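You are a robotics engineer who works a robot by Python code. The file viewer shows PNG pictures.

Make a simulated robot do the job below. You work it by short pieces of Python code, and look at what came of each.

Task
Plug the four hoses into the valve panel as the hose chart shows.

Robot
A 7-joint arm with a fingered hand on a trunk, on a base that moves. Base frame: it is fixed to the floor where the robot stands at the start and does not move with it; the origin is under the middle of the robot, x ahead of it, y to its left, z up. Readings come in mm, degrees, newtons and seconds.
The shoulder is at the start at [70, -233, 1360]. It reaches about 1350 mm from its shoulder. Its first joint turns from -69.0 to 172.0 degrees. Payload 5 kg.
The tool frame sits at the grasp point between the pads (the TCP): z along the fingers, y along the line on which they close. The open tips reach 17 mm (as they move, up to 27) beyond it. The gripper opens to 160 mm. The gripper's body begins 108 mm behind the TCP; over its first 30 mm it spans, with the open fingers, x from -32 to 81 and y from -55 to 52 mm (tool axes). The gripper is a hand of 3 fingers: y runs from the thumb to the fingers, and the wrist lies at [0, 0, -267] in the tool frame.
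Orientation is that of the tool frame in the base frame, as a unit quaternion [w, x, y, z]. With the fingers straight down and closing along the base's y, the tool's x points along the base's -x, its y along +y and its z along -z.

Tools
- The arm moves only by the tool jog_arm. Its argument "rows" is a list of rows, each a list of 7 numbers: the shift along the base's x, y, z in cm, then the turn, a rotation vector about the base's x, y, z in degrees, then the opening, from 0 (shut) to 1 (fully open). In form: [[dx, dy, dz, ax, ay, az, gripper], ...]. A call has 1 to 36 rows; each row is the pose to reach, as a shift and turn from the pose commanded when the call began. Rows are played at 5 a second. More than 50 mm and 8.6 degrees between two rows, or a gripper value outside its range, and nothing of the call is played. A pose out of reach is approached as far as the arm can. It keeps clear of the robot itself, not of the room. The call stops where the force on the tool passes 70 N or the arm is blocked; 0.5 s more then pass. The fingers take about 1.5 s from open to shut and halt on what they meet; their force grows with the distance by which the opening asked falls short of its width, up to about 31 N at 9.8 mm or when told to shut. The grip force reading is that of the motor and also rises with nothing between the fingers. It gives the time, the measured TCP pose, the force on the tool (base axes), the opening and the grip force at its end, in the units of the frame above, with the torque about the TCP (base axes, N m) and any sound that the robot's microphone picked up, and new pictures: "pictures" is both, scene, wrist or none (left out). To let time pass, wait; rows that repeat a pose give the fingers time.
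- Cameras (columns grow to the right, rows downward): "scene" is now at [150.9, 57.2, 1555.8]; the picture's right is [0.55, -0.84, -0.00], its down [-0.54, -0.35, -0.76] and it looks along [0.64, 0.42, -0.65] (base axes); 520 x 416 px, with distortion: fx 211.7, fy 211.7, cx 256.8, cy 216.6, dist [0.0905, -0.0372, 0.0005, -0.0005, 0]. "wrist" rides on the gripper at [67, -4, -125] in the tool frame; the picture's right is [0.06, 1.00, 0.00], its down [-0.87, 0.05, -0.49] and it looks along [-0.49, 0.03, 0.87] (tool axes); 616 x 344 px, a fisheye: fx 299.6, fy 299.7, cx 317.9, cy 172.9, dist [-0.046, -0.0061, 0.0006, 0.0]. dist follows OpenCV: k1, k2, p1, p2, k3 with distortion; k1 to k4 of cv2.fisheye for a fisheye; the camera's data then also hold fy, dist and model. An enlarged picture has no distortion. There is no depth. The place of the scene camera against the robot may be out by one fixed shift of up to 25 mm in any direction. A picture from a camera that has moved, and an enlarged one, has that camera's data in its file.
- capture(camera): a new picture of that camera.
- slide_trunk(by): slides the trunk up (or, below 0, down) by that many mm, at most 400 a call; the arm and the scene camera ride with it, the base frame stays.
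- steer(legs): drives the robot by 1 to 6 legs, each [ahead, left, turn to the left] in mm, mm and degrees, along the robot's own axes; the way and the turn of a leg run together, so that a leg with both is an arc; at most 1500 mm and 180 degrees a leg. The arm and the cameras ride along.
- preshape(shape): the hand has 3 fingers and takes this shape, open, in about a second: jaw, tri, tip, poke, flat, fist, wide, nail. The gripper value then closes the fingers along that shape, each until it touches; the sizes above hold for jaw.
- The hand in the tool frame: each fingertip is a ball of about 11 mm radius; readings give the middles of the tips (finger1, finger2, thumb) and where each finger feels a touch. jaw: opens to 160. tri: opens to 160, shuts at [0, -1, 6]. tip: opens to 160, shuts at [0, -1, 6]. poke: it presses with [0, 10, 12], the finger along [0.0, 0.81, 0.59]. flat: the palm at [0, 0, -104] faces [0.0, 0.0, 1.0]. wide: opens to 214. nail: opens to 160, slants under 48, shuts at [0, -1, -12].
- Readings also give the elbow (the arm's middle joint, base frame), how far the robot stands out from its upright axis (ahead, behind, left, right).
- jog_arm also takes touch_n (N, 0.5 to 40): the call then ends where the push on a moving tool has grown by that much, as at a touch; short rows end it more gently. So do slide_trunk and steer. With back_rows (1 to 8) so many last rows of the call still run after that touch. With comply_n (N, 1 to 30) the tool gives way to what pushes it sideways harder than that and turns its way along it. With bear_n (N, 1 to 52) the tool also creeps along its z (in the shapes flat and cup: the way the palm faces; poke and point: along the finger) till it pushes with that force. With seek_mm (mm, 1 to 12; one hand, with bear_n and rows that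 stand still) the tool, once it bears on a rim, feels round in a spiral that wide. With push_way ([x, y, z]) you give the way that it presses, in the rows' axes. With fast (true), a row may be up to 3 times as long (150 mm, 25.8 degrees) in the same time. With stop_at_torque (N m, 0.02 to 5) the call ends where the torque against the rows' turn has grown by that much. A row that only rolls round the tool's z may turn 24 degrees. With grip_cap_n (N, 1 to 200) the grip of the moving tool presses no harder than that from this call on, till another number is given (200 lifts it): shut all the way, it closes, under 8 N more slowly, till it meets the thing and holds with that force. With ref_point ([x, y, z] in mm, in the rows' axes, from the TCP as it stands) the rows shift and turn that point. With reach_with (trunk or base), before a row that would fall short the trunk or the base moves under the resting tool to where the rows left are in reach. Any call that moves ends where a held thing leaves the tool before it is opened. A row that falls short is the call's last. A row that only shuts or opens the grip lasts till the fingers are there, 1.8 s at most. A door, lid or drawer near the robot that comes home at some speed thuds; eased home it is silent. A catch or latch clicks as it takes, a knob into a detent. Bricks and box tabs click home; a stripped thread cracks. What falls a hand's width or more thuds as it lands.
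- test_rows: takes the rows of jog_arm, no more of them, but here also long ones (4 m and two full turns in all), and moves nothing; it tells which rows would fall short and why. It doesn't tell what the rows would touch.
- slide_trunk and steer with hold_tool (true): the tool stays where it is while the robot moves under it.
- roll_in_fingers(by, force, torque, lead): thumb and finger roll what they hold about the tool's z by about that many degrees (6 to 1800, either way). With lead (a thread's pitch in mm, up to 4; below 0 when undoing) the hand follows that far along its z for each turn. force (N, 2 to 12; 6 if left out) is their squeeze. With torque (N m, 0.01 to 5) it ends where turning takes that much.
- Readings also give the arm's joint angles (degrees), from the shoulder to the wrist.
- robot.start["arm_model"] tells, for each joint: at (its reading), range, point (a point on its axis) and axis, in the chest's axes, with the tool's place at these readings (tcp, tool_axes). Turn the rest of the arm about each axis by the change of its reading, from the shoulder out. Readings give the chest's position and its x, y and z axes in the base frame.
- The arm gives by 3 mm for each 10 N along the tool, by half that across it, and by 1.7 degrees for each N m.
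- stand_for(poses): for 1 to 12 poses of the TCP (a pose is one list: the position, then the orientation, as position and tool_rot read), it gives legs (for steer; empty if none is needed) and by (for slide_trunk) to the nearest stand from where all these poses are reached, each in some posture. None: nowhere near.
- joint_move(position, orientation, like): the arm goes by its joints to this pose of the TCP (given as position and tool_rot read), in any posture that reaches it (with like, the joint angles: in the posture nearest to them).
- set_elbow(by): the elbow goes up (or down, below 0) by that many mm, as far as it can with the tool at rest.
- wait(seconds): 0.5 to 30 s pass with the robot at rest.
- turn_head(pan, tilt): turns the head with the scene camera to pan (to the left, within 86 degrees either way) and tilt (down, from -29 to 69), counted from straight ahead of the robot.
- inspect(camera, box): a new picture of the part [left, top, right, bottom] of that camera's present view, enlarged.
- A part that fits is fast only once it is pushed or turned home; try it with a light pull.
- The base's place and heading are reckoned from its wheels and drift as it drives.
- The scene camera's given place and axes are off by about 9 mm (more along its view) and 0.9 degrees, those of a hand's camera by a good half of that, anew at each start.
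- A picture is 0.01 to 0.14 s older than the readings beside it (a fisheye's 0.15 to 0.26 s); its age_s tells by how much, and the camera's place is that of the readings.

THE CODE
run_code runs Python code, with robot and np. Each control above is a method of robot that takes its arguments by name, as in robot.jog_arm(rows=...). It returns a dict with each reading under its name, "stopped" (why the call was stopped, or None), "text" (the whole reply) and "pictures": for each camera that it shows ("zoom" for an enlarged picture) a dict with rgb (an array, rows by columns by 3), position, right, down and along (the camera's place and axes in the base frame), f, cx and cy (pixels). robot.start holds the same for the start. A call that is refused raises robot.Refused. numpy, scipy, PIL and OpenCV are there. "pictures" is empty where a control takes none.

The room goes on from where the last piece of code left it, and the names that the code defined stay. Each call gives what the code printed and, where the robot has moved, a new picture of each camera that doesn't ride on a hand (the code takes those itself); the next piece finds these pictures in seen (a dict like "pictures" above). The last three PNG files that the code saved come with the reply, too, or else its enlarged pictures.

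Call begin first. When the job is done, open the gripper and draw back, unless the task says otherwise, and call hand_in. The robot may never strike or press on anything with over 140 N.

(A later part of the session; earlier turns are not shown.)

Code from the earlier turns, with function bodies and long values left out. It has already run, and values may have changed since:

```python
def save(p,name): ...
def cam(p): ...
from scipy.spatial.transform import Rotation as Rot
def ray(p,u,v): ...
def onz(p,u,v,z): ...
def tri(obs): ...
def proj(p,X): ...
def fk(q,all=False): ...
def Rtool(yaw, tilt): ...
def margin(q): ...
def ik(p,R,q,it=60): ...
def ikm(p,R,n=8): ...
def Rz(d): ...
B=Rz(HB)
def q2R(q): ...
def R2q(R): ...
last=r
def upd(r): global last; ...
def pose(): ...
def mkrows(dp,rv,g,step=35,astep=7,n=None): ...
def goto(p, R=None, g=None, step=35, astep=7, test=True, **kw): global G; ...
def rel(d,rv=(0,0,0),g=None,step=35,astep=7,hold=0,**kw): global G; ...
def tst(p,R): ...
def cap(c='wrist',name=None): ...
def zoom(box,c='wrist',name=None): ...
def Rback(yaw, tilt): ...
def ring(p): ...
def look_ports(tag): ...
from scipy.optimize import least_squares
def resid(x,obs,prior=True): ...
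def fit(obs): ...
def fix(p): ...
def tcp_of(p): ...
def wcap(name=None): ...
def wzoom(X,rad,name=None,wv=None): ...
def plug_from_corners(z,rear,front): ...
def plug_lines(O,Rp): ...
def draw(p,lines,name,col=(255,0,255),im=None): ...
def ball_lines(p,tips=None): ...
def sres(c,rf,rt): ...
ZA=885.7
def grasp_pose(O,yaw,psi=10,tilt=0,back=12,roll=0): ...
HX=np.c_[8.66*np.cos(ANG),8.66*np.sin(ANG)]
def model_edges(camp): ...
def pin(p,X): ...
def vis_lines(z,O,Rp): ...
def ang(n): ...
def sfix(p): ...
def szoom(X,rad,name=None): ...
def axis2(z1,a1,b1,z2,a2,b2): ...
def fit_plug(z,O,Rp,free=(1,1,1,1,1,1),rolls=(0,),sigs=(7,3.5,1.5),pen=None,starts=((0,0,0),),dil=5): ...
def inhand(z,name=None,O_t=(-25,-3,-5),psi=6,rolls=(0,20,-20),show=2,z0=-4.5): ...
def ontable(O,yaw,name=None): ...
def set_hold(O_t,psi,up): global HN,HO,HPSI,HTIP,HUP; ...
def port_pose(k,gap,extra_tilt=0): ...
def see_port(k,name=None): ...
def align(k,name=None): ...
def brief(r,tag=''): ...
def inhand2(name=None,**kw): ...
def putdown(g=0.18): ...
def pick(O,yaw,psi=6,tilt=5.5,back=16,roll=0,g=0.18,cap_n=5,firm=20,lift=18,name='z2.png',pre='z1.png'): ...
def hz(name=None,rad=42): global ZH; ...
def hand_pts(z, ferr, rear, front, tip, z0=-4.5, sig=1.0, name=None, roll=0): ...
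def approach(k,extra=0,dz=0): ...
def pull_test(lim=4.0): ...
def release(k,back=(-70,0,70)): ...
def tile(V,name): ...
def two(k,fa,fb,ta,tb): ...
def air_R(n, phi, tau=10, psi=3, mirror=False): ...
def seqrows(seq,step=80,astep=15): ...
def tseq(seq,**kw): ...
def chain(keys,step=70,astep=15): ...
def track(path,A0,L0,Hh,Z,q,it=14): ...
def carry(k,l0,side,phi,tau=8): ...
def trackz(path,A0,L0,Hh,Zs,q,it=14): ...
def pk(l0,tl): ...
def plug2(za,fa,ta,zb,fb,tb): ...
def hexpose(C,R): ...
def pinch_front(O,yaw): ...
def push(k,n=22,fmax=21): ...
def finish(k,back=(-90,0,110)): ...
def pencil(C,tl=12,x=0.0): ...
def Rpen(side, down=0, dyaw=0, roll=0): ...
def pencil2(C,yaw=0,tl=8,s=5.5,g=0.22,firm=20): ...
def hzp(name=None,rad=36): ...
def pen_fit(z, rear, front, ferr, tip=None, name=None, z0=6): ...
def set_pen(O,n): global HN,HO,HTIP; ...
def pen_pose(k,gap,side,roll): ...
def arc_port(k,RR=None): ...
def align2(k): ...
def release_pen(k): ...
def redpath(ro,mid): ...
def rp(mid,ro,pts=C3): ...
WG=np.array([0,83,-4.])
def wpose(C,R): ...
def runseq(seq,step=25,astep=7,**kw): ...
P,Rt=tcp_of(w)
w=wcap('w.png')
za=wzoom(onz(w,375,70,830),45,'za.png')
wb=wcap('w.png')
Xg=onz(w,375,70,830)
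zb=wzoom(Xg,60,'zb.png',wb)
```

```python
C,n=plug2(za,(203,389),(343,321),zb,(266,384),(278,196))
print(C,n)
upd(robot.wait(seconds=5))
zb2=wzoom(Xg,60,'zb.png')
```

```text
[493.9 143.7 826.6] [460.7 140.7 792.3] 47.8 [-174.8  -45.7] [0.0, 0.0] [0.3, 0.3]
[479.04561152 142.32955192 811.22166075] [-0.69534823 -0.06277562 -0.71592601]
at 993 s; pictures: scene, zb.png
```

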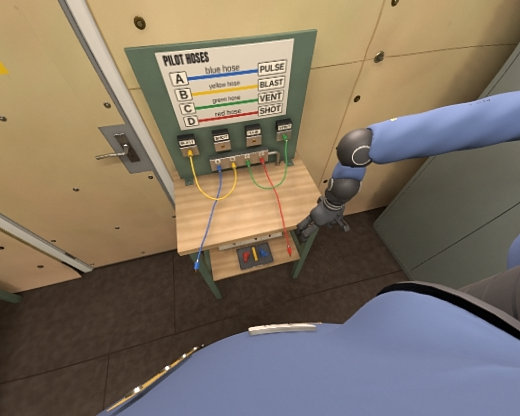

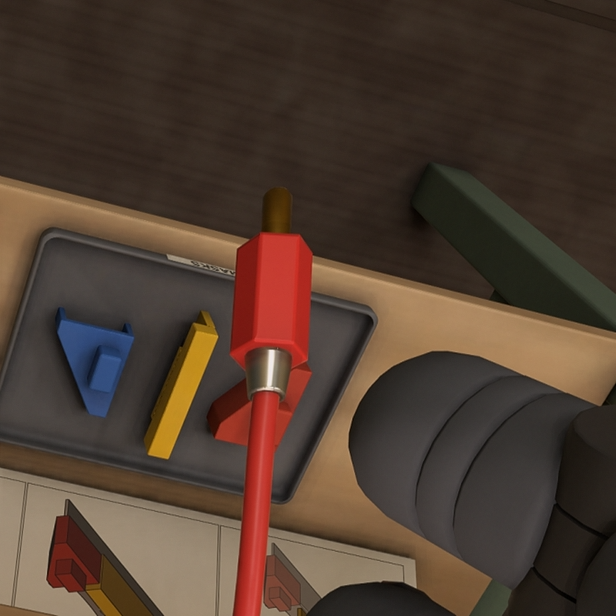

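```python
def frame(n):
    n=np.array(n,float)/np.linalg.norm(n);m=np.cross([0,0,1.],n);m/=np.linalg.norm(m);return np.c_[n,m,np.cross(n,m)]
def multi_fit(obs,O0,R0):
    # obs: list of (picture, rear dict, front dict); vertex numbers clockwise seen from behind, any start
    import itertools
    def mk(v): return O0+v[:3],R0@Rot.from_rotvec([0,v[4],v[5]],degrees=True).as_matrix()@Rot.from_euler('x',v[3],degrees=True).as_matrix()
    best=None
    for offs in itertools.product(range(6),repeat=len(obs)):
        def res(v):
            O,Rp=mk(v);out=[]
            for (z,re,fr),o in zip(obs,offs):
                for s,d in((-28,re),(0,fr)):
                    for i,u in d.items(): out+=list(pin(z,O+Rp@np.r_[s,HX[(i+o)%6]*0.985])-u)
            return np.array(out)
        s=least_squares(res,np.zeros(6),bounds=([-30,-30,-30,-31,-25,-25],[30,30,30,31,25,25]))
        if best is None or s.cost<best.cost: best=s
    O,Rp=mk(best.x);print('O',O.round(1),'n',ang(Rp[:,0]),'roll',best.x[3].round(1),'rms',np.sqrt(np.mean(best.fun**2)).round(1));return O,Rp
obs=[(za,{0:(190,362),1:(217,326),2:(258,339),3:(272,389),4:(242,422)},{1:(293,294),2:(332,305),3:(343,351),4:(315,385)}),
     (zb,{0:(231,353),1:(251,341),2:(291,343),3:(307,359)},{0:(238,246),1:(261,232),2:(301,235),3:(312,254)})]
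O,Rp=multi_fit(obs,C+14*n,frame(n))
draw(za,vis_lines(za,O,Rp),'za.png');draw(zb,vis_lines(zb,O,Rp),'zb.png')
def air_pose(O,Rp,dz=0,psi=6,tilt=5.5,back=15.3):
    p,R=grasp_pose(np.array([0,0,ZA]),0,psi,tilt,back,0)
    return O+Rp@(p-[0,0,ZA]+[0,0,dz]),Rp@R
p,R=air_pose(O,Rp);print(p,R.round(2))
def stdpose(O,yaw,tilt=5): R=Rback(yaw,tilt);return np.array(O,float)-R@[-27,-2,-2],R
path=[(p-50*R[:,2],R),(p,R),stdpose([480,160,900],180,-25),stdpose([530,280,980],130,0),stdpose([640,350,1050],75,5),stdpose([770,340,1075],25,5),stdpose([860,321,1056],0,5),stdpose([923,321,1056],0,5)]
print(tseq(path))
```

```text
O [470.6 141.6 802.3] n [-177.9  -50. ] roll -11.8 rms 1.3
[492.07672968 143.70688803 819.64350316] [[ 0.68  0.29  0.67]
 [ 0.15 -0.95  0.26]
 [ 0.72 -0.07 -0.69]]
30 would fall short: row 14, 15, 16, 17, 18, 19, 20, 21, 22, 23, 24, 25, 26, 27, 28, 29, 30 (row 14: joint 7 at its end (1 is at the shoulder); short by 4.0 mm and 1.0 degrees; another posture of the arm reaches the last pose; with reach_with the robot looks for a place from which the rows are in reach)
at 993 s; pictures: scene, za.png, zb.png
```

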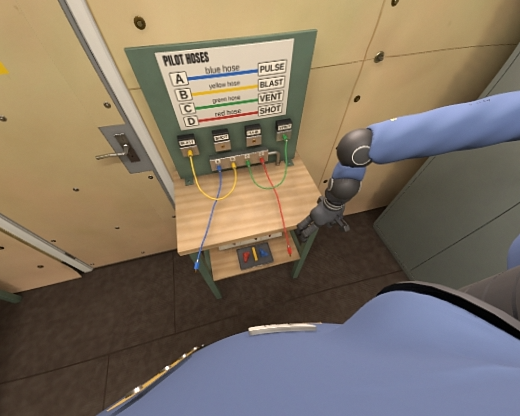

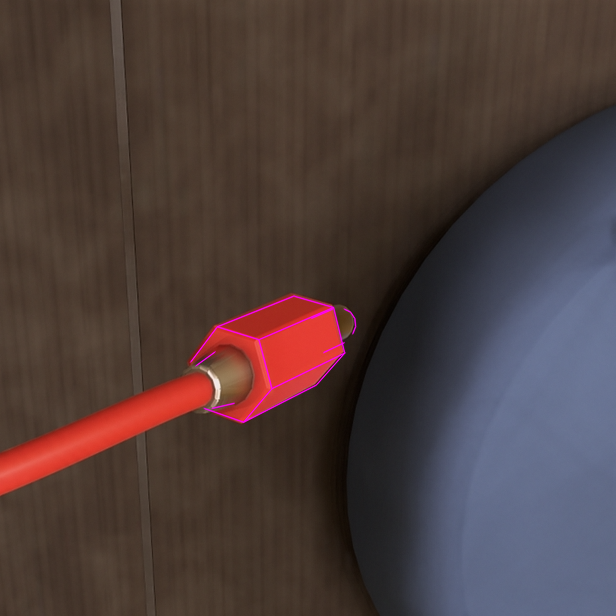

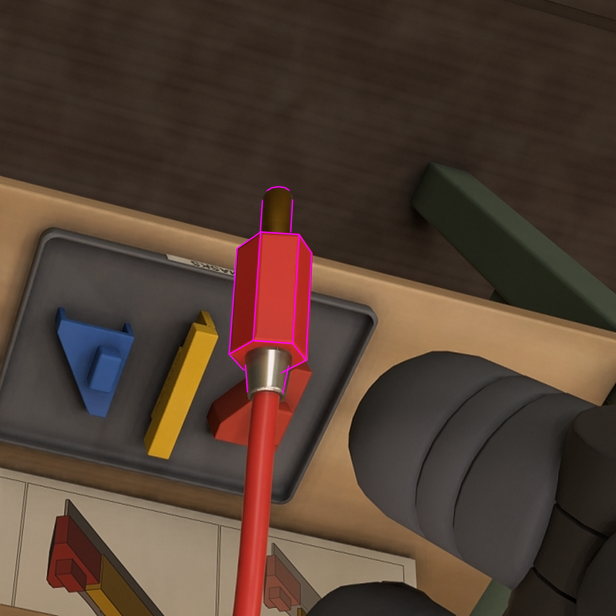

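```python
pre=[([480,120,960],Rback(90,0)),([470,130,930],Rback(160,-20))]
for k in range(1,len(path)+1):
    print(k,tseq(pre+path[:k],step=120,astep=22)[:300].replace('\n',' '))
```

```text
1 11 would fall short: row 10, 11 (row 10: joint 3, 7 at its end (1 is at the shoulder); short by 10.0 mm and 6.0 degrees; another posture of the arm reaches the last pose; with reach_with the robot looks for a place from which the rows are in reach) 
2 12 would fall short: row 10, 11, 12 (row 10: joint 3, 7 at its end (1 is at the shoulder); short by 10.0 mm and 6.0 degrees; another posture of the arm reaches the last pose; with reach_with the robot looks for a place from which the rows are in reach) 
3 14 would fall short: row 10, 11, 12, 13 (row 10: joint 3, 7 at its end (1 is at the shoulder); short by 10.0 mm and 6.0 degrees; another posture of the arm reaches the last pose; with reach_with the robot looks for a place from which the rows are in reach) 
4 17 would fall short: row 10, 11, 12, 13 (row 10: joint 3, 7 at its end (1 is at the shoulder); short by 10.0 mm and 6.0 degrees; another posture of the arm reaches the last pose; with reach_with the robot looks for a place from which the rows are in reach) 
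5 20 would fall short: row 10, 11, 12, 13 (row 10: joint 3, 7 at its end (1 is at the shoulder); short by 10.0 mm and 6.0 degrees; another posture of the arm reaches the last pose; with reach_with the robot looks for a place from which the rows are in reach) 
6 23 would fall short: row 10, 11, 12, 13 (row 10: joint 3, 7 at its end (1 is at the shoulder); short by 10.0 mm and 6.0 degrees; another posture of the arm reaches the last pose; with reach_with the robot looks for a place from which the rows are in reach) 
7 25 would fall short: row 10, 11, 12, 13 (row 10: joint 3, 7 at its end (1 is at the shoulder); short by 10.0 mm and 6.0 degrees; another posture of the arm reaches the last pose; with reach_with the robot looks for a place from which the rows are in reach) 
8 26 would fall short: row 10, 11, 12, 13 (row 10: joint 3, 7 at its end (1 is at the shoulder); short by 10.0 mm and 6.0 degrees; another posture of the arm reaches the last pose; with reach_with the robot looks for a place from which the rows are in reach)
at 993 s; pictures: scene
```

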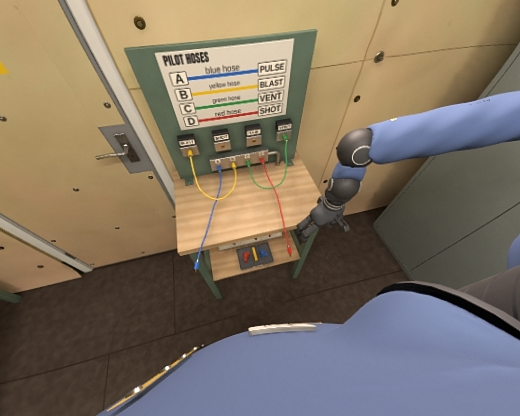

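```python
def Rx(a): return Rot.from_euler('x',a,degrees=True).as_matrix()
tail=[stdpose([530,280,980],130,0),stdpose([640,350,1050],75,5),stdpose([770,340,1075],25,5),stdpose([860,321,1056],0,5),stdpose([923,321,1056],0,5)]
for ro in (-60,-30,-15,15,30,45,60,90,120):
    p,R=air_pose(O,Rp@Rx(ro))
    print(ro,R[:,2].round(2),tseq([([480,120,960],Rback(90,0)),(p-50*R[:,2]+[0,0,30],R),(p,R),(p+[0,10,70],R)]+tail,step=120,astep=22)[:220].replace('\n',' '))
```

```text
-60 [ 0.12  0.96 -0.26] 28 would fall short: row 10, 11, 12, 13, 14, 15 (row 10: joint 3, 7 at its end (1 is at the shoulder); short by 4.0 mm and 7.0 degrees; another posture of the arm reaches the last pose; with reach_with the robot looks fo
-30 [ 0.47  0.7  -0.54] 26 would fall short: row 9, 10, 11, 12, 13 (row 9: joint 3, 7 at its end (1 is at the shoulder); short by 7.0 mm and 11.0 degrees; another posture of the arm reaches the last pose; with reach_with the robot looks for a p
-15 [ 0.59  0.5  -0.64] 25 would fall short: row 9, 10, 11, 12, 13 (row 9: joint 7 at its end (1 is at the shoulder); short by 8.0 mm and 12.0 degrees; another posture of the arm reaches the last pose; with reach_with the robot looks for a plac
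15 [ 0.7  -0.   -0.71] 24 would fall short: row 8, 9, 10, 12, 13, 14, 15, 16, 17, 18, 19, 20, 21, 22, 23, 24 (row 8: joint 3, 5 at its end (1 is at the shoulder); short by 11.0 mm and 14.0 degrees; another posture of the arm reaches the last p
30 [ 0.68 -0.26 -0.69] 24 would fall short: row 8, 9, 10, 11, 12 (row 8: joint 3, 5 at its end (1 is at the shoulder); short by 15.0 mm and 18.0 degrees; another posture of the arm reaches the last pose; with reach_with the robot looks for a p
45 [ 0.61 -0.5  -0.62] 23 would fall short: row 8, 9, 10, 11, 12 (row 8: joint 3, 5 at its end (1 is at the shoulder); short by 13.0 mm and 14.0 degrees; another posture of the arm reaches the last pose; with reach_with the robot looks for a p
60 [ 0.49 -0.7  -0.51] 24 would fall short: row 8, 9, 10, 11, 12 (row 8: joint 3, 5 at its end (1 is at the shoulder); short by 11.0 mm and 12.0 degrees; another posture of the arm reaches the last pose; with reach_with the robot looks for a p
90 [ 0.15 -0.96 -0.22] 24 would fall short: row 8, 9, 10, 11, 12 (row 8: joint 3, 5 at its end (1 is at the shoulder); short by 15.0 mm and 13.0 degrees; another posture of the arm reaches the last pose; with reach_with the robot looks for a p
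120 [-0.24 -0.96  0.11] 25 would fall short: row 8, 9, 10, 11, 12, 13 (row 8: joint 3, 5 at its end (1 is at the shoulder); short by 26.0 mm and 23.0 degrees; another posture of the arm reaches the last pose; with reach_with the robot looks for
at 993 s; pictures: scene
```

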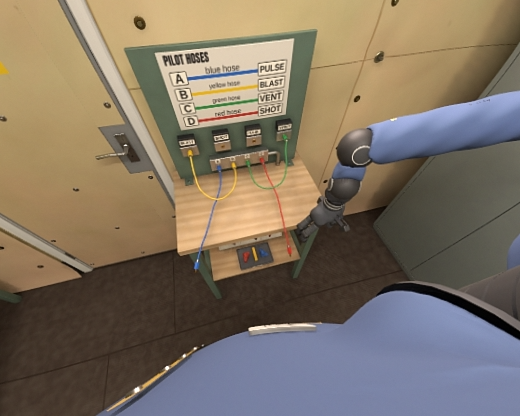

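```python
import time
q0=np.array(last['joint angles']);Pn,Rn=pose();cur=(B.T@Pn,B.T@Rn)
t0=time.time()
for ro in (0,60,-60):
    p,R=air_pose(O,Rp@Rx(ro))
    keys=[cur,([480,120,960],Rback(90,0)),(p-50*R[:,2],R),(p,R),(p+[0,10,70],R)]+tail
    ch=chain(keys,120,22)
    for A0,L0 in ((5,398),(-150,398),(5,250),(5,550)):
        out=[]
        for Z in (1500,1350,1200,1050):
            m,qs=track(ch,A0,L0,0,Z,q0,it=12);out.append('%d:%.0f(%d/%d)'%(Z,m,len(qs),len(ch)))
        print(ro,A0,L0,out)
print(time.time()-t0)
```

```text
0 5 398 ['1500:-24(10/26)', '1350:-10(7/26)', '1200:-9(6/26)', '1050:-13(7/26)']
0 -150 398 ['1500:-15(11/26)', '1350:-7(26/26)', '1200:0(26/26)', '1050:-22(26/26)']
0 5 250 ['1500:-32(12/26)', '1350:-10(8/26)', '1200:-15(7/26)', '1050:-9(7/26)']
0 5 550 ['1500:-14(10/26)', '1350:-27(11/26)', '1200:-18(1/26)', '1050:-17(1/26)']
60 5 398 ['1500:-13(9/25)', '1350:-16(10/25)', '1200:-7(25/25)', '1050:-13(9/25)']
60 -150 398 ['1500:-23(10/25)', '1350:-16(10/25)', '1200:-8(25/25)', '1050:-22(25/25)']
60 5 250 ['1500:-19(10/25)', '1350:-14(10/25)', '1200:-9(10/25)', '1050:0(25/25)']
60 5 550 ['1500:-24(9/25)', '1350:-20(9/25)', '1200:-18(1/25)', '1050:-17(1/25)']
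-60 5 398 ['1500:-10(11/29)', '1350:-8(7/29)', '1200:-11(6/29)', '1050:-14(7/29)']
-60 -150 398 ['1500:0(29/29)', '1350:-9(12/29)', '1200:-10(12/29)', '1050:-22(29/29)']
-60 5 250 ['1500:-11(11/29)', '1350:-12(7/29)', '1200:-12(6/29)', '1050:-20(7/29)']
-60 5 550 ['1500:-12(14/29)', '1350:-28(12/29)', '1200:-18(1/29)', '1050:-17(1/29)']
5.348444700241089
at 993 s; pictures: none, as the robot has not moved
```

```python
Fp=O-38*Rp[:,0];print(Fp)
def dirv(yaw,pit): return np.array([np.cos(np.radians(yaw))*np.cos(np.radians(pit)),np.sin(np.radians(yaw))*np.cos(np.radians(pit)),np.sin(np.radians(pit))])
for yaw,pit in ((150,-50),(120,-50),(90,-50),(60,-50),(150,-30),(120,-30),(90,-30),(90,-70),(180,-30)):
  for ro in (0,-30):
    nn=dirv(yaw,pit);p,R=air_pose(Fp+38*nn,frame(nn)@Rx(ro))
    print(yaw,pit,ro,R[:,2].round(2),tseq([([480,120,960],Rback(70,0)),(p-50*R[:,2]+[0,0,10],R),(p,R),(p+[0,10,70],R)]+tail[1:],step=120,astep=22)[:130].replace('\n',' '))
```

```text
[494.96340519 142.56382258 831.38993671]
150 -50 0 [ 0.6  -0.36 -0.71] 21 would fall short: row 7, 8, 9, 10, 11 (row 7: joint 3, 5 at its end (1 is at the shoulder); short by 11.0 mm and 10.0 degrees; 
150 -50 -30 [ 0.77  0.12 -0.63] 21 would fall short: row 7, 9, 10, 12, 13, 14, 15, 16, 17, 18, 19, 20, 21 (row 7: joint 3, 5 at its end (1 is at the shoulder); sh
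120 -50 0 [ 0.34 -0.61 -0.71] 19 would fall short: row 7, 8, 9 (row 7: joint 3, 5 at its end (1 is at the shoulder); short by 10.0 mm and 7.0 degrees; another p
120 -50 -30 [ 0.72 -0.28 -0.63] 19 would fall short: row 6, 7, 8, 9, 10 (row 6: joint 3, 5 at its end (1 is at the shoulder); short by 18.0 mm and 14.0 degrees; a
90 -50 0 [-0.01 -0.7  -0.71] 17 every row is in reach 
90 -50 -30 [ 0.49 -0.6  -0.63] 17 would fall short: row 6, 7, 8, 9 (row 6: joint 3, 5 at its end (1 is at the shoulder); short by 31.0 mm and 19.0 degrees; anoth
60 -50 0 [-0.36 -0.6  -0.71] 17 every row is in reach 
60 -50 -30 [ 0.12 -0.77 -0.63] 17 would fall short: row 6, 7, 8 (row 6: joint 3, 5 at its end (1 is at the shoulder); short by 5.0 mm and 3.0 degrees; another po
150 -30 0 [ 0.35 -0.22 -0.91] 20 every row is in reach 
150 -30 -30 [ 0.55  0.25 -0.8 ] 21 every row is in reach 
120 -30 0 [ 0.2  -0.36 -0.91] 17 every row is in reach 
120 -30 -30 [ 0.6  -0.06 -0.8 ] 19 would fall short: row 7, 8, 9 (row 7: joint 3, 5 at its end (1 is at the shoulder); short by 7.0 mm and 6.0 degrees; another po
90 -30 0 [-0.01 -0.42 -0.91] 16 every row is in reach 
90 -30 -30 [ 0.49 -0.35 -0.8 ] 17 would fall short: row 6, 7, 8 (row 6: joint 3, 5 at its end (1 is at the shoulder); short by 14.0 mm and 8.0 degrees; another p
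90 -70 0 [-0.01 -0.9  -0.43] 19 would fall short: row 7, 8, 9, 10 (row 7: joint 3, 5 at its end (1 is at the shoulder); short by 22.0 mm and 13.0 degrees; anot
90 -70 -30 [ 0.49 -0.78 -0.39] 19 would fall short: row 6, 7, 8, 9, 10 (row 6: joint 3, 5 at its end (1 is at the shoulder); short by 16.0 mm and 11.0 degrees; a
180 -30 0 [ 0.42 -0.01 -0.91] 23 every row is in reach 
180 -30 -30 [ 0.35  0.49 -0.8 ] 23 every row is in reach
at 993 s; pictures: scene
```

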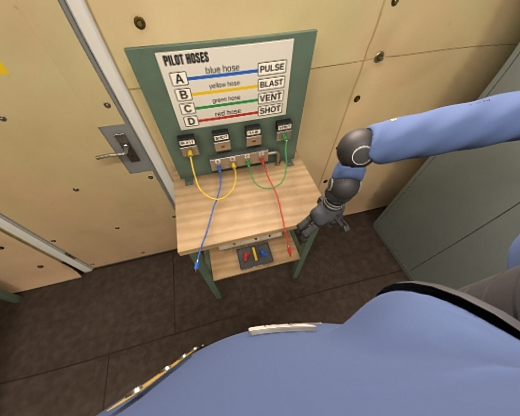

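```python
def plane(z,a,b): 
    v=np.cross(ray(z,*a)[1],ray(z,*b)[1]);return v/np.linalg.norm(v)
d=np.cross(plane(za,(100,432),(203,389)),plane(zb,(258,490),(266,384)));d/=np.linalg.norm(d);d*=np.sign(d@Rp[:,0]);print('hose',ang(d),'plug',ang(Rp[:,0]))
for ro in (0,-20,-60):
    p,R=air_pose(O,Rp@Rx(ro))
    keys=[([480,120,960],Rback(90,0)),([480,140,900],Rback(170,-20)),(p-40*R[:,2],R),(p,R)]
    ch=chain(keys,120,22)
    for A0,L0 in ((5,398),(-80,398),(-160,398),(-250,398),(-160,280)):
        out=[]
        for Z in (1550,1450,1350,1250,1150):
            m,qs=track(ch,A0,L0,0,Z,q0,it=14);out.append('%d:%.0f'%(Z,m))
        print(ro,A0,L0,out,qs[-1].round())
```

```text
hose [172.9 -60. ] plug [-177.9  -50. ]
0 5 398 ['1550:-35', '1450:-42', '1350:-11', '1250:-9', '1150:-9'] [ 133.   51. -118.  144.  -77.   10.  -37.]
0 -80 398 ['1550:-21', '1450:-26', '1350:-18', '1250:-7', '1150:-14'] [ 117.   63. -115.  144.  -72.  -27.  -97.]
0 -160 398 ['1550:-9', '1450:-13', '1350:-6', '1250:5', '1150:1'] [  85.   73.  -98.  140.  -42.  -38. -147.]
0 -250 398 ['1550:-3', '1450:-4', '1350:1', '1250:10', '1150:8'] [  88.   68.  -99.  129.  -41.  -33. -149.]
0 -160 280 ['1550:-4', '1450:-4', '1350:2', '1250:4', '1150:-2'] [  91.   55. -102.  141.  -54.  -48. -124.]
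-20 5 398 ['1550:-19', '1450:-16', '1350:-9', '1250:-9', '1150:-9'] [ 133.   51. -118.  144.  -77.   10.  -37.]
-20 -80 398 ['1550:-10', '1450:-22', '1350:-18', '1250:-9', '1150:-9'] [ 116.   67. -112.  144.  -69.  -19. -102.]
-20 -160 398 ['1550:-11', '1450:-15', '1350:-12', '1250:-5', '1150:5'] [  78.   81.  -95.  133.  -25.  -11. -167.]
-20 -250 398 ['1550:-5', '1450:-8', '1350:-7', '1250:0', '1150:6'] [  81.   74.  -96.  123.  -26.   -7. -166.]
-20 -160 280 ['1550:-8', '1450:-12', '1350:-9', '1250:0', '1150:3'] [  77.   69.  -94.  136.  -27.  -25. -159.]
-60 5 398 ['1550:-12', '1450:-8', '1350:-16', '1250:-9', '1150:-9'] [ 133.   51. -118.  144.  -77.   10.  -37.]
-60 -80 398 ['1550:-9', '1450:-13', '1350:-11', '1250:-15', '1150:-10'] [  75.   86. -102.  118.  -13.   44. -172.]
-60 -160 398 ['1550:-4', '1450:-8', '1350:-7', '1250:-9', '1150:-7'] [  82.   76. -109.  111.   -8.   43. -172.]
-60 -250 398 ['1550:0', '1450:0', '1350:0', '1250:0', '1150:0'] [  86.   68. -113.  101.   -3.   46. -172.]
-60 -160 280 ['1550:-4', '1450:-5', '1350:-7', '1250:-8', '1150:-3'] [  77.   69. -104.  117.   -6.   30. -172.]
at 993 s; pictures: none, as the robot has not moved
```

```python
Cm=O-18*Rp[:,0]
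for pit in (-36,-40,-44,-48):
  for ro in (0,-12,-24):
    nn=dirv(182,pit);p,R=air_pose(Cm+18*nn,frame(nn)@Rx(ro))
    print(pit,ro,tseq([([480,120,960],Rback(90,0)),([490,140,900],Rback(175,-15)),(p-30*R[:,2],R),(p,R)],step=100,astep=18)[:130].replace('\n',' '))
for ro in (0,60):
    p,R=air_pose(O,Rp@Rx(ro))
    keys=[([480,120,960],Rback(90,0)),([480,140,900],Rback(170,-20)),(p-40*R[:,2],R),(p,R)]
    ch=chain(keys,120,22)
    for A0,L0,H in ((5,150,0),(5,0,0),(5,398,-20),(5,398,20),(5,600,-20),(-60,250,0)):
        out=[]
        for Z in (1550,1450,1350,1250,1150):
            m,qs=track(ch,A0,L0,H,Z,q0,it=14);out.append('%d:%.0f'%(Z,m))
        print(ro,A0,L0,H,out,qs[-1].round())
```

```text
-36 0 13 every row is in reach 
-36 -12 13 every row is in reach 
-36 -24 13 would fall short: row 12, 13 (row 12: joint 3, 7 at its end (1 is at the shoulder); short by 10.0 mm and 5.0 degrees; another p
-40 0 13 would fall short: row 12 (row 12: joint 7 at its end (1 is at the shoulder); short by 6.0 mm and 2.0 degrees; another posture o
-40 -12 13 would fall short: row 12, 13 (row 12: joint 3, 7 at its end (1 is at the shoulder); short by 11.0 mm and 5.0 degrees; another p
-40 -24 14 would fall short: row 13, 14 (row 13: joint 3, 7 at its end (1 is at the shoulder); short by 16.0 mm and 11.0 degrees; another 
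-44 0 13 would fall short: row 12, 13 (row 12: joint 3, 7 at its end (1 is at the shoulder); short by 11.0 mm and 5.0 degrees; another p
-44 -12 13 would fall short: row 12, 13 (row 12: joint 3, 7 at its end (1 is at the shoulder); short by 16.0 mm and 11.0 degrees; another 
-44 -24 14 would fall short: row 13, 14 (row 13: joint 3, 7 at its end (1 is at the shoulder); short by 22.0 mm and 17.0 degrees; another 
-48 0 13 would fall short: row 12, 13 (row 12: joint 3, 7 at its end (1 is at the shoulder); short by 18.0 mm and 11.0 degrees; another 
-48 -12 13 would fall short: row 12, 13 (row 12: joint 7 at its end (1 is at the shoulder); short by 24.0 mm and 18.0 degrees; another pos
-48 -24 14 would fall short: row 12, 13, 14 (row 12: joint 7 at its end (1 is at the shoulder); short by 6.0 mm and 4.0 degrees; another p
0 5 150 0 ['1550:-9', '1450:3', '1350:-52', '1250:-13', '1150:-21'] [ 129.    4. -118.  144.  -68.  -25.  -36.]
0 5 0 0 ['1550:4', '1450:-16', '1350:-19', '1250:-10', '1150:-7'] [ 124.  -22. -122.  143.  -75.  -43.  -26.]
0 5 398 -20 ['1550:-25', '1450:-26', '1350:-19', '1250:-8', '1150:-16'] [ 115.   41. -112.  144.  -64.  -28.  -96.]
0 5 398 20 ['1550:-24', '1450:-25', '1350:-9', '1250:-21', '1150:-28'] [ 144.   84. -109.  144.  -84.   32.   -7.]
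0 5 600 -20 ['1550:-21', '1450:-26', '1350:-20', '1250:-10', '1150:0'] [  83.   82.  -96.  138.  -35.  -17. -172.]
0 -60 250 0 ['1550:-26', '1450:-29', '1350:-27', '1250:-10', '1150:-17'] [ 122.   29. -120.  144.  -70.  -29.  -63.]
60 5 150 0 ['1550:-23', '1450:-20', '1350:-19', '1250:-17', '1150:-12'] [ 125.  -23. -122.  126.  -84.   20.  -24.]
60 5 0 0 ['1550:-23', '1450:-19', '1350:-15', '1250:-12', '1150:-8'] [ 127.  -23. -111.  117.  -84.   18.  -33.]
60 5 398 -20 ['1550:-14', '1450:-24', '1350:-19', '1250:-16', '1150:-9'] [ 124.  -23. -130.  140.  -84.   -4.  -24.]
60 5 398 20 ['1550:-9', '1450:-19', '1350:-9', '1250:-21', '1150:-28'] [ 144.   84. -109.  144.  -84.   32.   -7.]
60 5 600 -20 ['1550:6', '1450:-42', '1350:-35', '1250:-24', '1150:-12'] [ 120.  -14. -147.  144.  -84.  -29.  -26.]
60 -60 250 0 ['1550:-20', '1450:-13', '1350:-9', '1250:-6', '1150:-2'] [ 121.  -23. -137.  131.  -84.    5.  -27.]
at 993 s; pictures: scene
```

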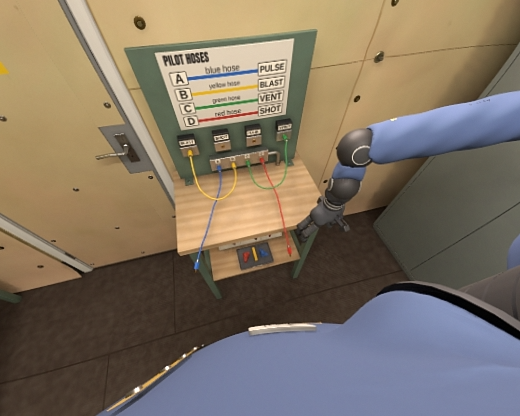

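```python
brief(upd(robot.preshape(shape='nail')))
G=0.18
def mis_pose(O,Rp,tp=-31,zmid=-6.0,psi=5,xo=-27.3,y0=-1.0):
    # tool x pitched tp; plug's axis crosses x=-7.5 at z=zmid
    n=Rp[:,0];pit=ang(n)[1]
    R=Rp@Rback(psi,tp-pit)
    M=O+n*(xo+7.5)
    return M-R@[-7.5,y0,zmid],R
p,R=mis_pose(O,Rp);print(p,R.round(2),R.T@(O-p),R.T@Rp[:,0])
seq=[([480,120,960],Rback(90,0)),([490,140,900],Rback(175,-15)),(p-45*R[:,2],R)]
print(tseq(seq+[(p,R)]))
runseq(seq,step=30,astep=8)
upd(robot.wait(seconds=1));z1=wzoom(O-12*Rp[:,0],45);draw(z1,vis_lines(z1,O,Rp),'z1.png');w=wcap('w.png')
```

```text
t 993.5 pos [469.4  60.8 965.2] F [0.1 1.  0.1] T [ 0.04 -0.02 -0.01] w 156.7 gf 0.1 q [91, 66, -117, 138, -69, -24, 58]  {}
[492.70161164 143.9137732  816.28799494] [[ 0.83  0.28  0.49]
 [ 0.19 -0.96  0.22]
 [ 0.53 -0.09 -0.84]] [-26.15002772  -2.72568371   0.42171953] [-0.94192059 -0.08715574  0.32432927]
15 would fall short: row 14, 15 (row 14: joint 7 at its end (1 is at the shoulder); short by 6.0 mm and 3.0 degrees; another posture of the arm reaches the last pose; with reach_with the robot looks for a place from which the rows are in reach)

 t 996.2 pos [480.9 120.2 958.5] F [0.1 0.6 0.4] T [0.03 0.02 0.03] w 29.7 gf 0.1 q [94, 55, -118, 136, -70, -17, -13]  {}
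 t 998.9 pos [489.6 139.6 901. ] F [ 1.  -1.6  0.9] T [ 0.02 -0.02 -0.01] w 30.1 gf 0.0 q [86, 52, -123, 137, -64, -43, -95]  {}
 t 1000.4 pos [472.9 134.3 858.2] F [-0.1 -0.3  0.4] T [0.   0.01 0.01] w 30.1 gf 0.0 q [73, 69, -130, 137, -6, -51, -171]  {}
at 1001 s; pictures: scene, z1.png, w.png
```

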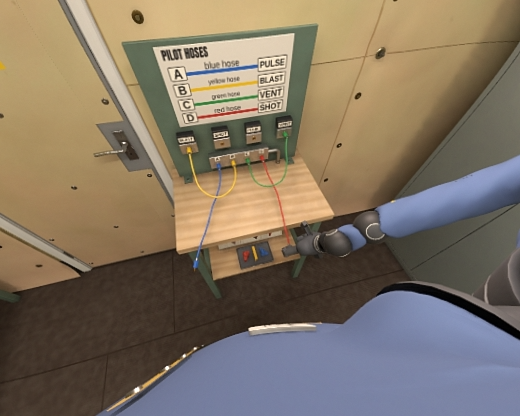

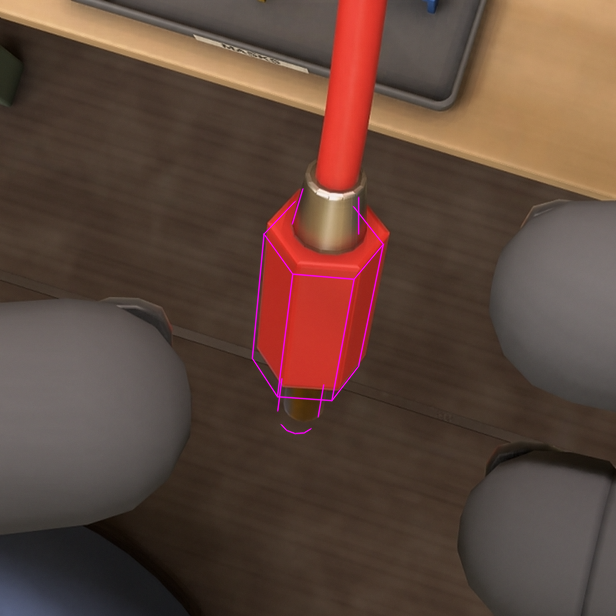

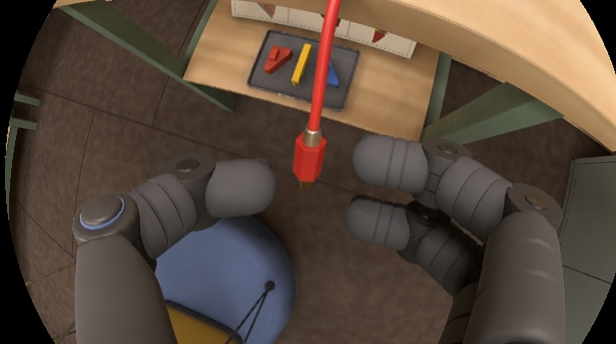

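```python
res=fit_plug(z1,O,Rp,free=(1,1,1,1,1,1),sigs=(7,3.5,1.5),starts=[(0,0,0),(-2,0,-1)])
s_,O1,Rp1=res[0];print(s_,O1.round(1),ang(Rp1[:,0]),(frame(Rp1[:,0]).T@Rp1).round(2));draw(z1,vis_lines(z1,O1,Rp1),'z1.png')
for psi in (5,1):
  for tp in (-33,-31,-28):
    for ro in (0,6,12):
        p,R=mis_pose(O,Rp@Rx(ro),tp=tp,psi=psi)
        print(psi,tp,ro,tseq([(p-30*R[:,2],R),(p,R),(p+[0,0,40],R)],step=20)[:110].replace('\n',' '))
```

```text
0.3695432717741299 [472.6 140.9 806.8] [-178.   -52.1] [[ 1.    0.   -0.  ]
 [-0.    0.96  0.27]
 [ 0.   -0.27  0.96]]
5 -33 0 5 would fall short: row 1, 2, 3, 4, 5 (row 1: joint 3, 7 at its end (1 is at the shoulder); short by 16.0 mm a
5 -33 6 5 would fall short: row 1, 2, 3, 4, 5 (row 1: joint 3, 7 at its end (1 is at the shoulder); short by 14.0 mm a
5 -33 12 5 every row is in reach 
5 -31 0 5 would fall short: row 1, 2, 3, 4, 5 (row 1: joint 3, 7 at its end (1 is at the shoulder); short by 14.0 mm a
5 -31 6 5 every row is in reach 
5 -31 12 5 every row is in reach 
5 -28 0 5 every row is in reach 
5 -28 6 5 every row is in reach 
5 -28 12 5 every row is in reach 
1 -33 0 5 would fall short: row 1, 2, 3, 4, 5 (row 1: joint 3, 7 at its end (1 is at the shoulder); short by 15.0 mm a
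1 -33 6 5 would fall short: row 1, 2, 3 (row 1: joint 3, 7 at its end (1 is at the shoulder); short by 12.0 mm and 4.0
1 -33 12 5 every row is in reach 
1 -31 0 5 would fall short: row 1, 2 (row 1: joint 3, 7 at its end (1 is at the shoulder); short by 10.0 mm and 2.0 de
1 -31 6 5 every row is in reach 
1 -31 12 5 every row is in reach 
1 -28 0 5 every row is in reach 
1 -28 6 5 every row is in reach 
1 -28 12 5 every row is in reach
at 1001 s; pictures: scene, z1.png
```

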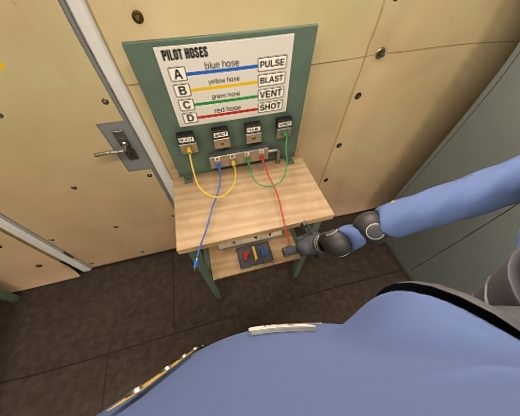

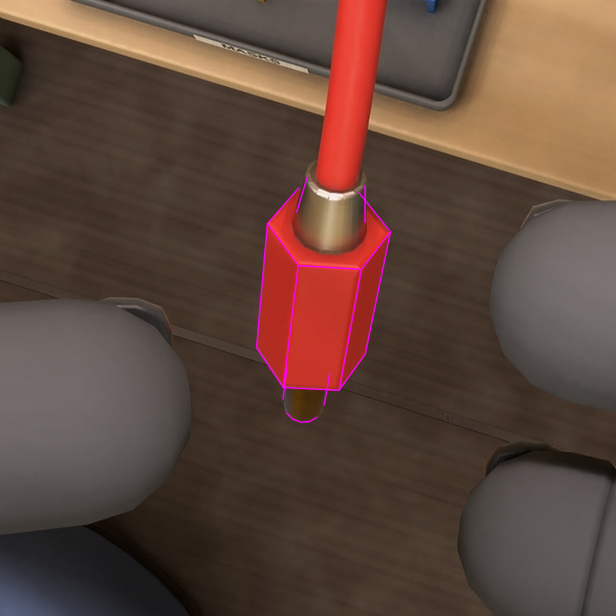

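```python
def view_fit(O,Rp,name=None):
    upd(robot.wait(seconds=.7));z=wzoom(O-12*Rp[:,0],45)
    s_,O1,Rp1=fit_plug(z,O,Rp,sigs=(7,3.5,1.5),starts=[(0,0,0),(2,0,1),(-2,0,-1)])[0]
    if name: draw(z,vis_lines(z,O1,Rp1),name)
    print('%.3f'%s_,O1.round(1),ang(Rp1[:,0]));return z,O1,Rp1
V=[(z1,O1,Rp1)]
p,R=mis_pose(O1,Rp1@Rx(14),tp=-31,psi=4)
brief(goto(p-45*R[:,2]+[0,45,0],R,step=15));V.append(view_fit(O1,Rp1,'z2.png'))
brief(goto(p-45*R[:,2]+[45,0,30],R,step=15));V.append(view_fit(O1,Rp1,'z3.png'))
def tri_views(V):
    out=[]
    for s in (-28,-14,0):
        X,e=tri([(z,*pin(z,Oi+s*Ri[:,0])) for z,Oi,Ri in V]);out.append(X);print(s,X.round(1),e)
    return out
X=tri_views(V);print(ang(X[2]-X[0]),np.linalg.norm(X[2]-X[0]))
```

```text
t 1002.9 pos [470.4 186.  859.2] F [ 1.1  0.4 -0.2] T [ 0.01 -0.01  0.01] w 30.1 gf 0.0 q [70, 53, -123, 138, -37, -73, -130]  {}
0.165 [472.2 143.4 803.6] [157.8 -51.2]
 t 1005.2 pos [517.3 141.  890.7] F [-0.5 -0.2  0.7] T [ 0.02 -0.05  0.  ] w 30.1 gf 0.1 q [76, 59, -121, 138, -40, -64, -132]  {}
0.357 [473.6 142.5 807.4] [-177.7  -51.7]
-28 [489.3 141.2 833.4] [0.2, 2.8, 2.9]
-14 [481.1 141.6 816.5] [0.3, 1.4, 1.5]
0 [472.4 142.  798.6] [0.4, 0.1, 0.4]
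code25:62: RuntimeWarning: invalid value encountered in arcsin
  def ang(n): return np.round([np.degrees(np.arctan2(n[1],n[0])),np.degrees(np.arcsin(n[2]))],1)
[177.2   nan] 38.70925594318693
at 1006 s; pictures: scene, z2.png, z3.png
```

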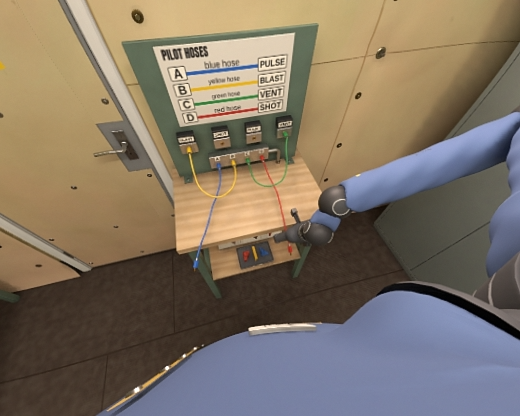

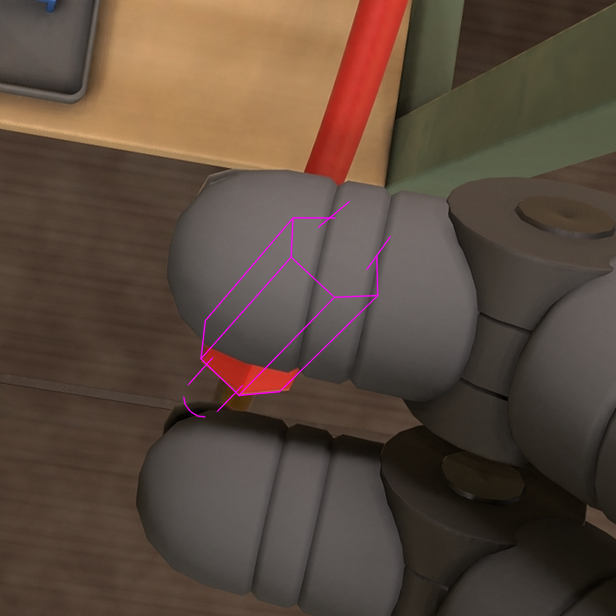

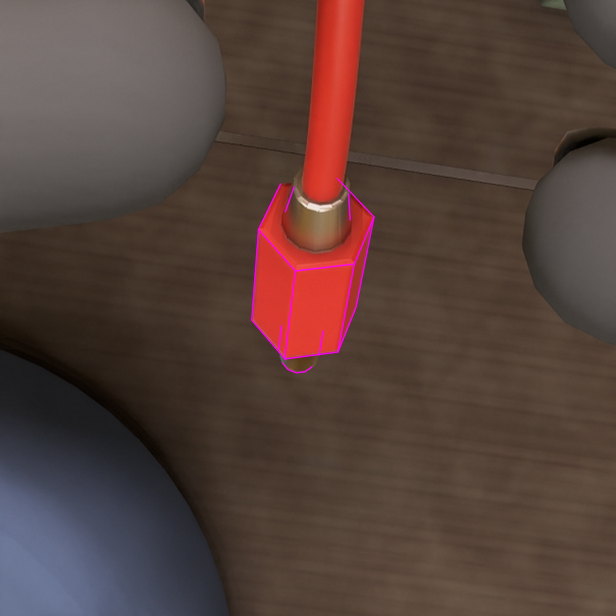

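```python
V=[V[0],V[2]]
print(tseq([(p-45*R[:,2]+[-10,55,0],R)]))
brief(goto(p-45*R[:,2]+[0,70,-10],R,g=0.75,step=15));V.append(view_fit(O1,Rp1,'z2.png'))
X=tri_views(V);d=X[2]-X[0];print(ang(d/np.linalg.norm(d)),np.linalg.norm(d))
w=wcap('w.png')
```

```text
2 every row is in reach

 t 1007.7 pos [471.2 210.9 849.2] F [-0.6 -0.6 -0.3] T [-0.01  0.04  0.03] w 119.1 gf 0.1 q [70, 44, -121, 136, -61, -73, -103]  {}
0.360 [472.4 143.2 806.4] [-175.3  -52.6]
-28 [490.2 142.5 823.6] [0.4, 0.6, 0.3]
-14 [481.4 142.1 812.9] [0.4, 0.6, 0.3]
0 [472.6 141.8 802.3] [0.4, 0.6, 0.2]
[-177.6  -50.4] 27.675011057731048
at 1008 s; pictures: scene, z2.png, w.png
```

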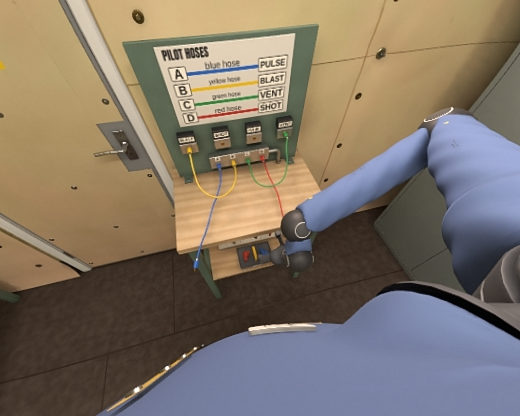

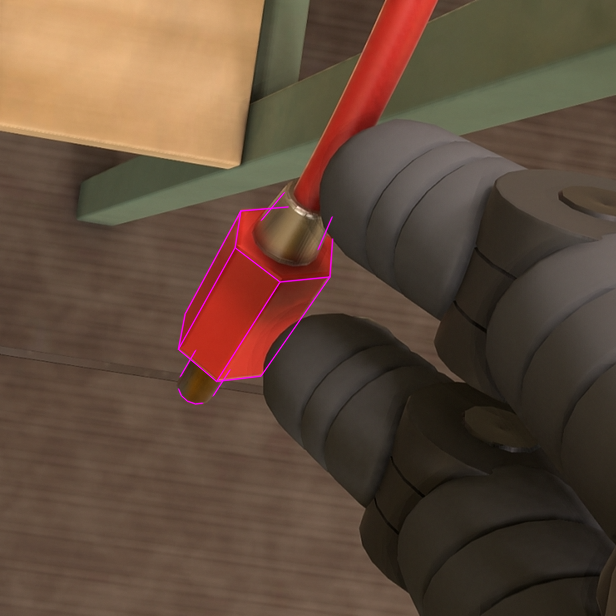

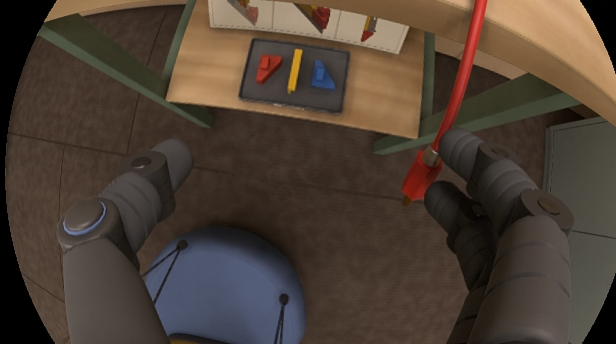

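```python
O=np.array([472.6,141.6,803.0]);nn=dirv(-177.7,-51);Rp=frame(nn)@Rx(-14)
for ro in (4,10,16):
  for tp in (-44,-40,-36,-32):
        p,R=mis_pose(O,Rp@Rx(ro),tp=tp,psi=4)
        print(ro,tp,tseq([(p-45*R[:,2]+[0,30,0],R),(p-30*R[:,2],R),(p,R),(p+[0,0,40],R)],step=20)[:130].replace('\n',' '))
```

```text
4 -44 9 would fall short: row 1, 2, 3, 4, 5, 6, 7, 8, 9 (row 1: the arm can't take that pose from this posture; short by 12.0 mm and 5.0
4 -40 9 would fall short: row 1, 2, 3, 4, 5, 6, 7, 8, 9 (row 1: the arm can't take that pose from this posture; short by 12.0 mm and 4.0
4 -36 9 would fall short: row 2, 3, 4, 5, 6, 7, 8, 9 (row 2: joint 3, 7 at its end (1 is at the shoulder); short by 8.0 mm and 2.0 degre
4 -32 9 would fall short: row 3, 4, 5, 6 (row 3: joint 3, 7 at its end (1 is at the shoulder); short by 5.0 mm and 1.0 degrees; another 
10 -44 9 would fall short: row 1, 2, 3, 4, 5, 6, 7, 8, 9 (row 1: the arm can't take that pose from this posture; short by 10.0 mm and 4.0
10 -40 9 would fall short: row 1, 2, 3, 4, 5, 6, 7, 8, 9 (row 1: the arm can't take that pose from this posture; short by 4.0 mm and 1.0 
10 -36 9 would fall short: row 3, 4, 5, 6, 7, 8, 9 (row 3: joint 3, 7 at its end (1 is at the shoulder); short by 14.0 mm and 3.0 degrees
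10 -32 9 every row is in reach 
16 -44 8 every row is in reach 
16 -40 8 would fall short: row 5, 6, 7 (row 5: joint 3, 5 at its end (1 is at the shoulder); short by 9.0 mm and 1.0 degrees; another pos
16 -36 8 would fall short: row 3, 4, 5, 6, 7, 8 (row 3: joint 3 at its end (1 is at the shoulder); short by 13.0 mm and 0.0 degrees; anot
16 -32 8 every row is in reach
at 1008 s; pictures: scene
```

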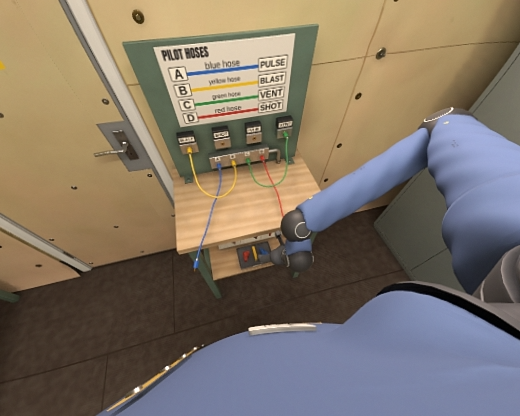

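```python
p,R=mis_pose(O,Rp@Rx(16),tp=-44,psi=4,zmid=-6.5);print(R.T@(O-p),R.T@Rp[:,0])
brief(rel([0,0,12],g=0.18,hold=4))
print(tseq([(p-45*R[:,2]+[0,30,0],R),(p-30*R[:,2],R),(p,R),(p+[0,0,40],R)],step=20)[:200])
runseq([(p-45*R[:,2]+[0,30,0],R),(p-32*R[:,2],R)],step=12,astep=4)
print(tseq([(p,R),(p+[0,0,40],R)],step=10)[:200])
z,O1,Rp1=view_fit(O,Rp,'z1.png');P,Rt=tcp_of(z);print(P,p-32*R[:,2],Rot.from_matrix(Rt@R.T).as_rotvec(degrees=True));w=wcap('w.png')
```

```text
[-27.10454151  -2.38117818  -4.09286498] [-0.99012836 -0.06975647  0.12157248]
 t 1009.9 pos [471.5 209.3 861.3] F [ 0.1 -0.9  0.5] T [0.05 0.01 0.  ] w 42.6 gf 0.0 q [71, 42, -121, 138, -71, -72, -92]  {}
8 every row is in reach

 t 1011.4 pos [464.  173.1 850.7] F [ 0.4  0.6 -0.6] T [-0.01 -0.04 -0.01] w 30.0 gf 0.0 q [77, 33, -144, 137, -55, -94, -88]  {}
 t 1013.3 pos [473.3 142.7 843.5] F [-0.5 -0.6 -0.4] T [-0.02  0.02  0.01] w 30.0 gf 0.0 q [78, 32, -146, 135, -69, -93, -72]  {}
8 every row is in reach

0.407 [472.  140.7 805.8] [-177.4  -52.3]
[472.16715752 141.25337606 843.60058293] [472.75016384 142.19656094 841.97121926] [ 0.1023936  -0.0825757  -0.11923367]
at 1014 s; pictures: scene, z1.png, w.png
```

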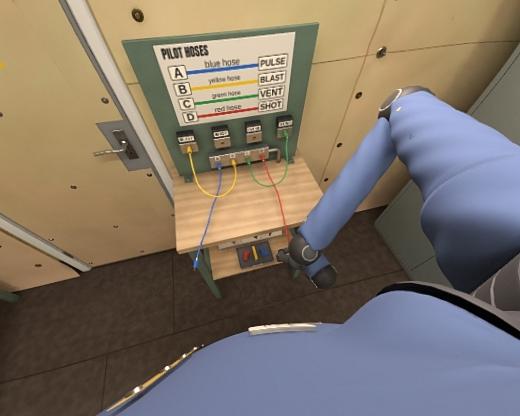

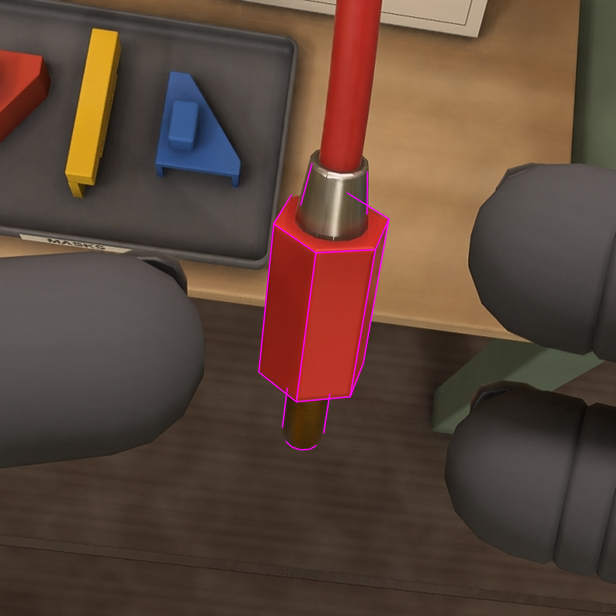

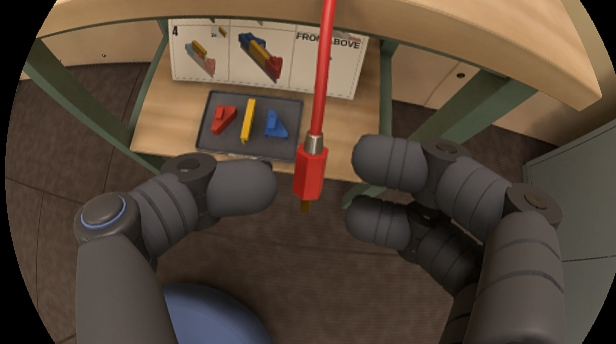

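```python
print('elbow',B.T@np.array(last['elbow']))
O=np.array([472.6,140.8,802.5]);p,R=mis_pose(O,Rp@Rx(16),tp=-44,psi=4,zmid=-6.5)
r=rel(p-P,step=5,touch_n=3);brief(r)
upd(robot.wait(seconds=1));z=hz();P,Rt=tcp_of(z);print(P-p,Rt.T@(O-P),Rt.T@Rp[:,0],last['fingertips'])
draw(z,vis_lines(z,O,Rp),'z1.png')
```

```text
elbow [ 535.92815388 -113.24837251 1328.2       ]
 t 1016.0 pos [494.9 143.8 818. ] F [-0.4 -0.1 -0.5] T [ 0.05 -0.01  0.  ] w 30.0 gf 0.0 q [76, 29, -145, 131, -82, -91, -57]  {}
[-0.75399924  0.8838176  -0.12146596] [-26.58511686  -1.29910955  -3.52283324] [-0.98975273 -0.0664421   0.12587366] [[15.1, 24.7, -11.8], [-15.3, 24.9, -11.4], [0.2, -26.2, -12.5]]
at 1017 s; pictures: scene, z1.png
```

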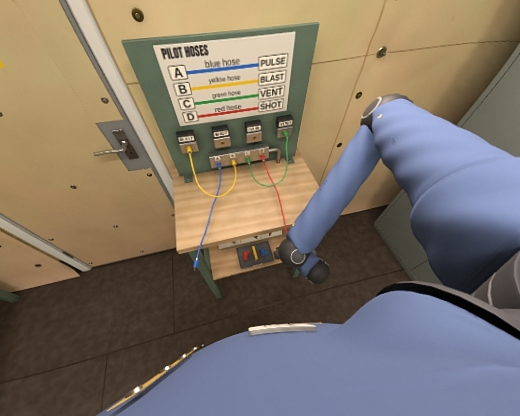

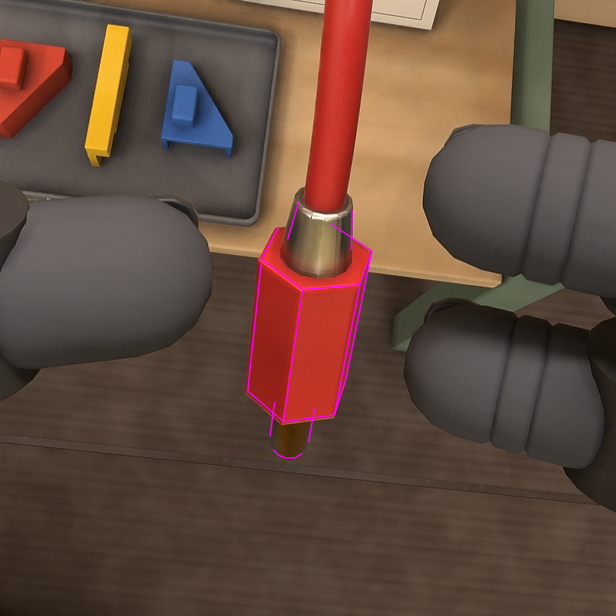

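```python
r=rel([0,0,0],g=0,hold=5,grip_cap_n=5);brief(r,'shut');upd(robot.wait(seconds=1));brief(last);print(last['fingertips'])
z=hz('z1.png')
```

```text
shut t 1019.1 pos [493.4 144.7 817.1] F [-0.3  0.4  0.2] T [-0.   -0.01  0.02] w 8.0 gf 4.9 q [76, 29, -146, 131, -82, -91, -56]  {'touch': [[10.9, 3.6, -8.4], [-15.3, 5.5, -7.6], [0.1, -9.4, -10.1]]}
 t 1020.1 pos [493.4 144.7 817.1] F [-0.1  0.2  0.4] T [ 0.02  0.04 -0.04] w 8.0 gf 4.7 q [76, 29, -146, 131, -82, -91, -56]  {'touch': [[10.6, 3.7, -8.9], [-15.7, 4.5, -8.2], [0.1, -10.4, -8.6]]}
[[14.7, 11.9, -11.8], [-15.3, 14.0, -11.4], [0.0, -18.9, -12.6]]
at 1020 s; pictures: scene, z1.png
```

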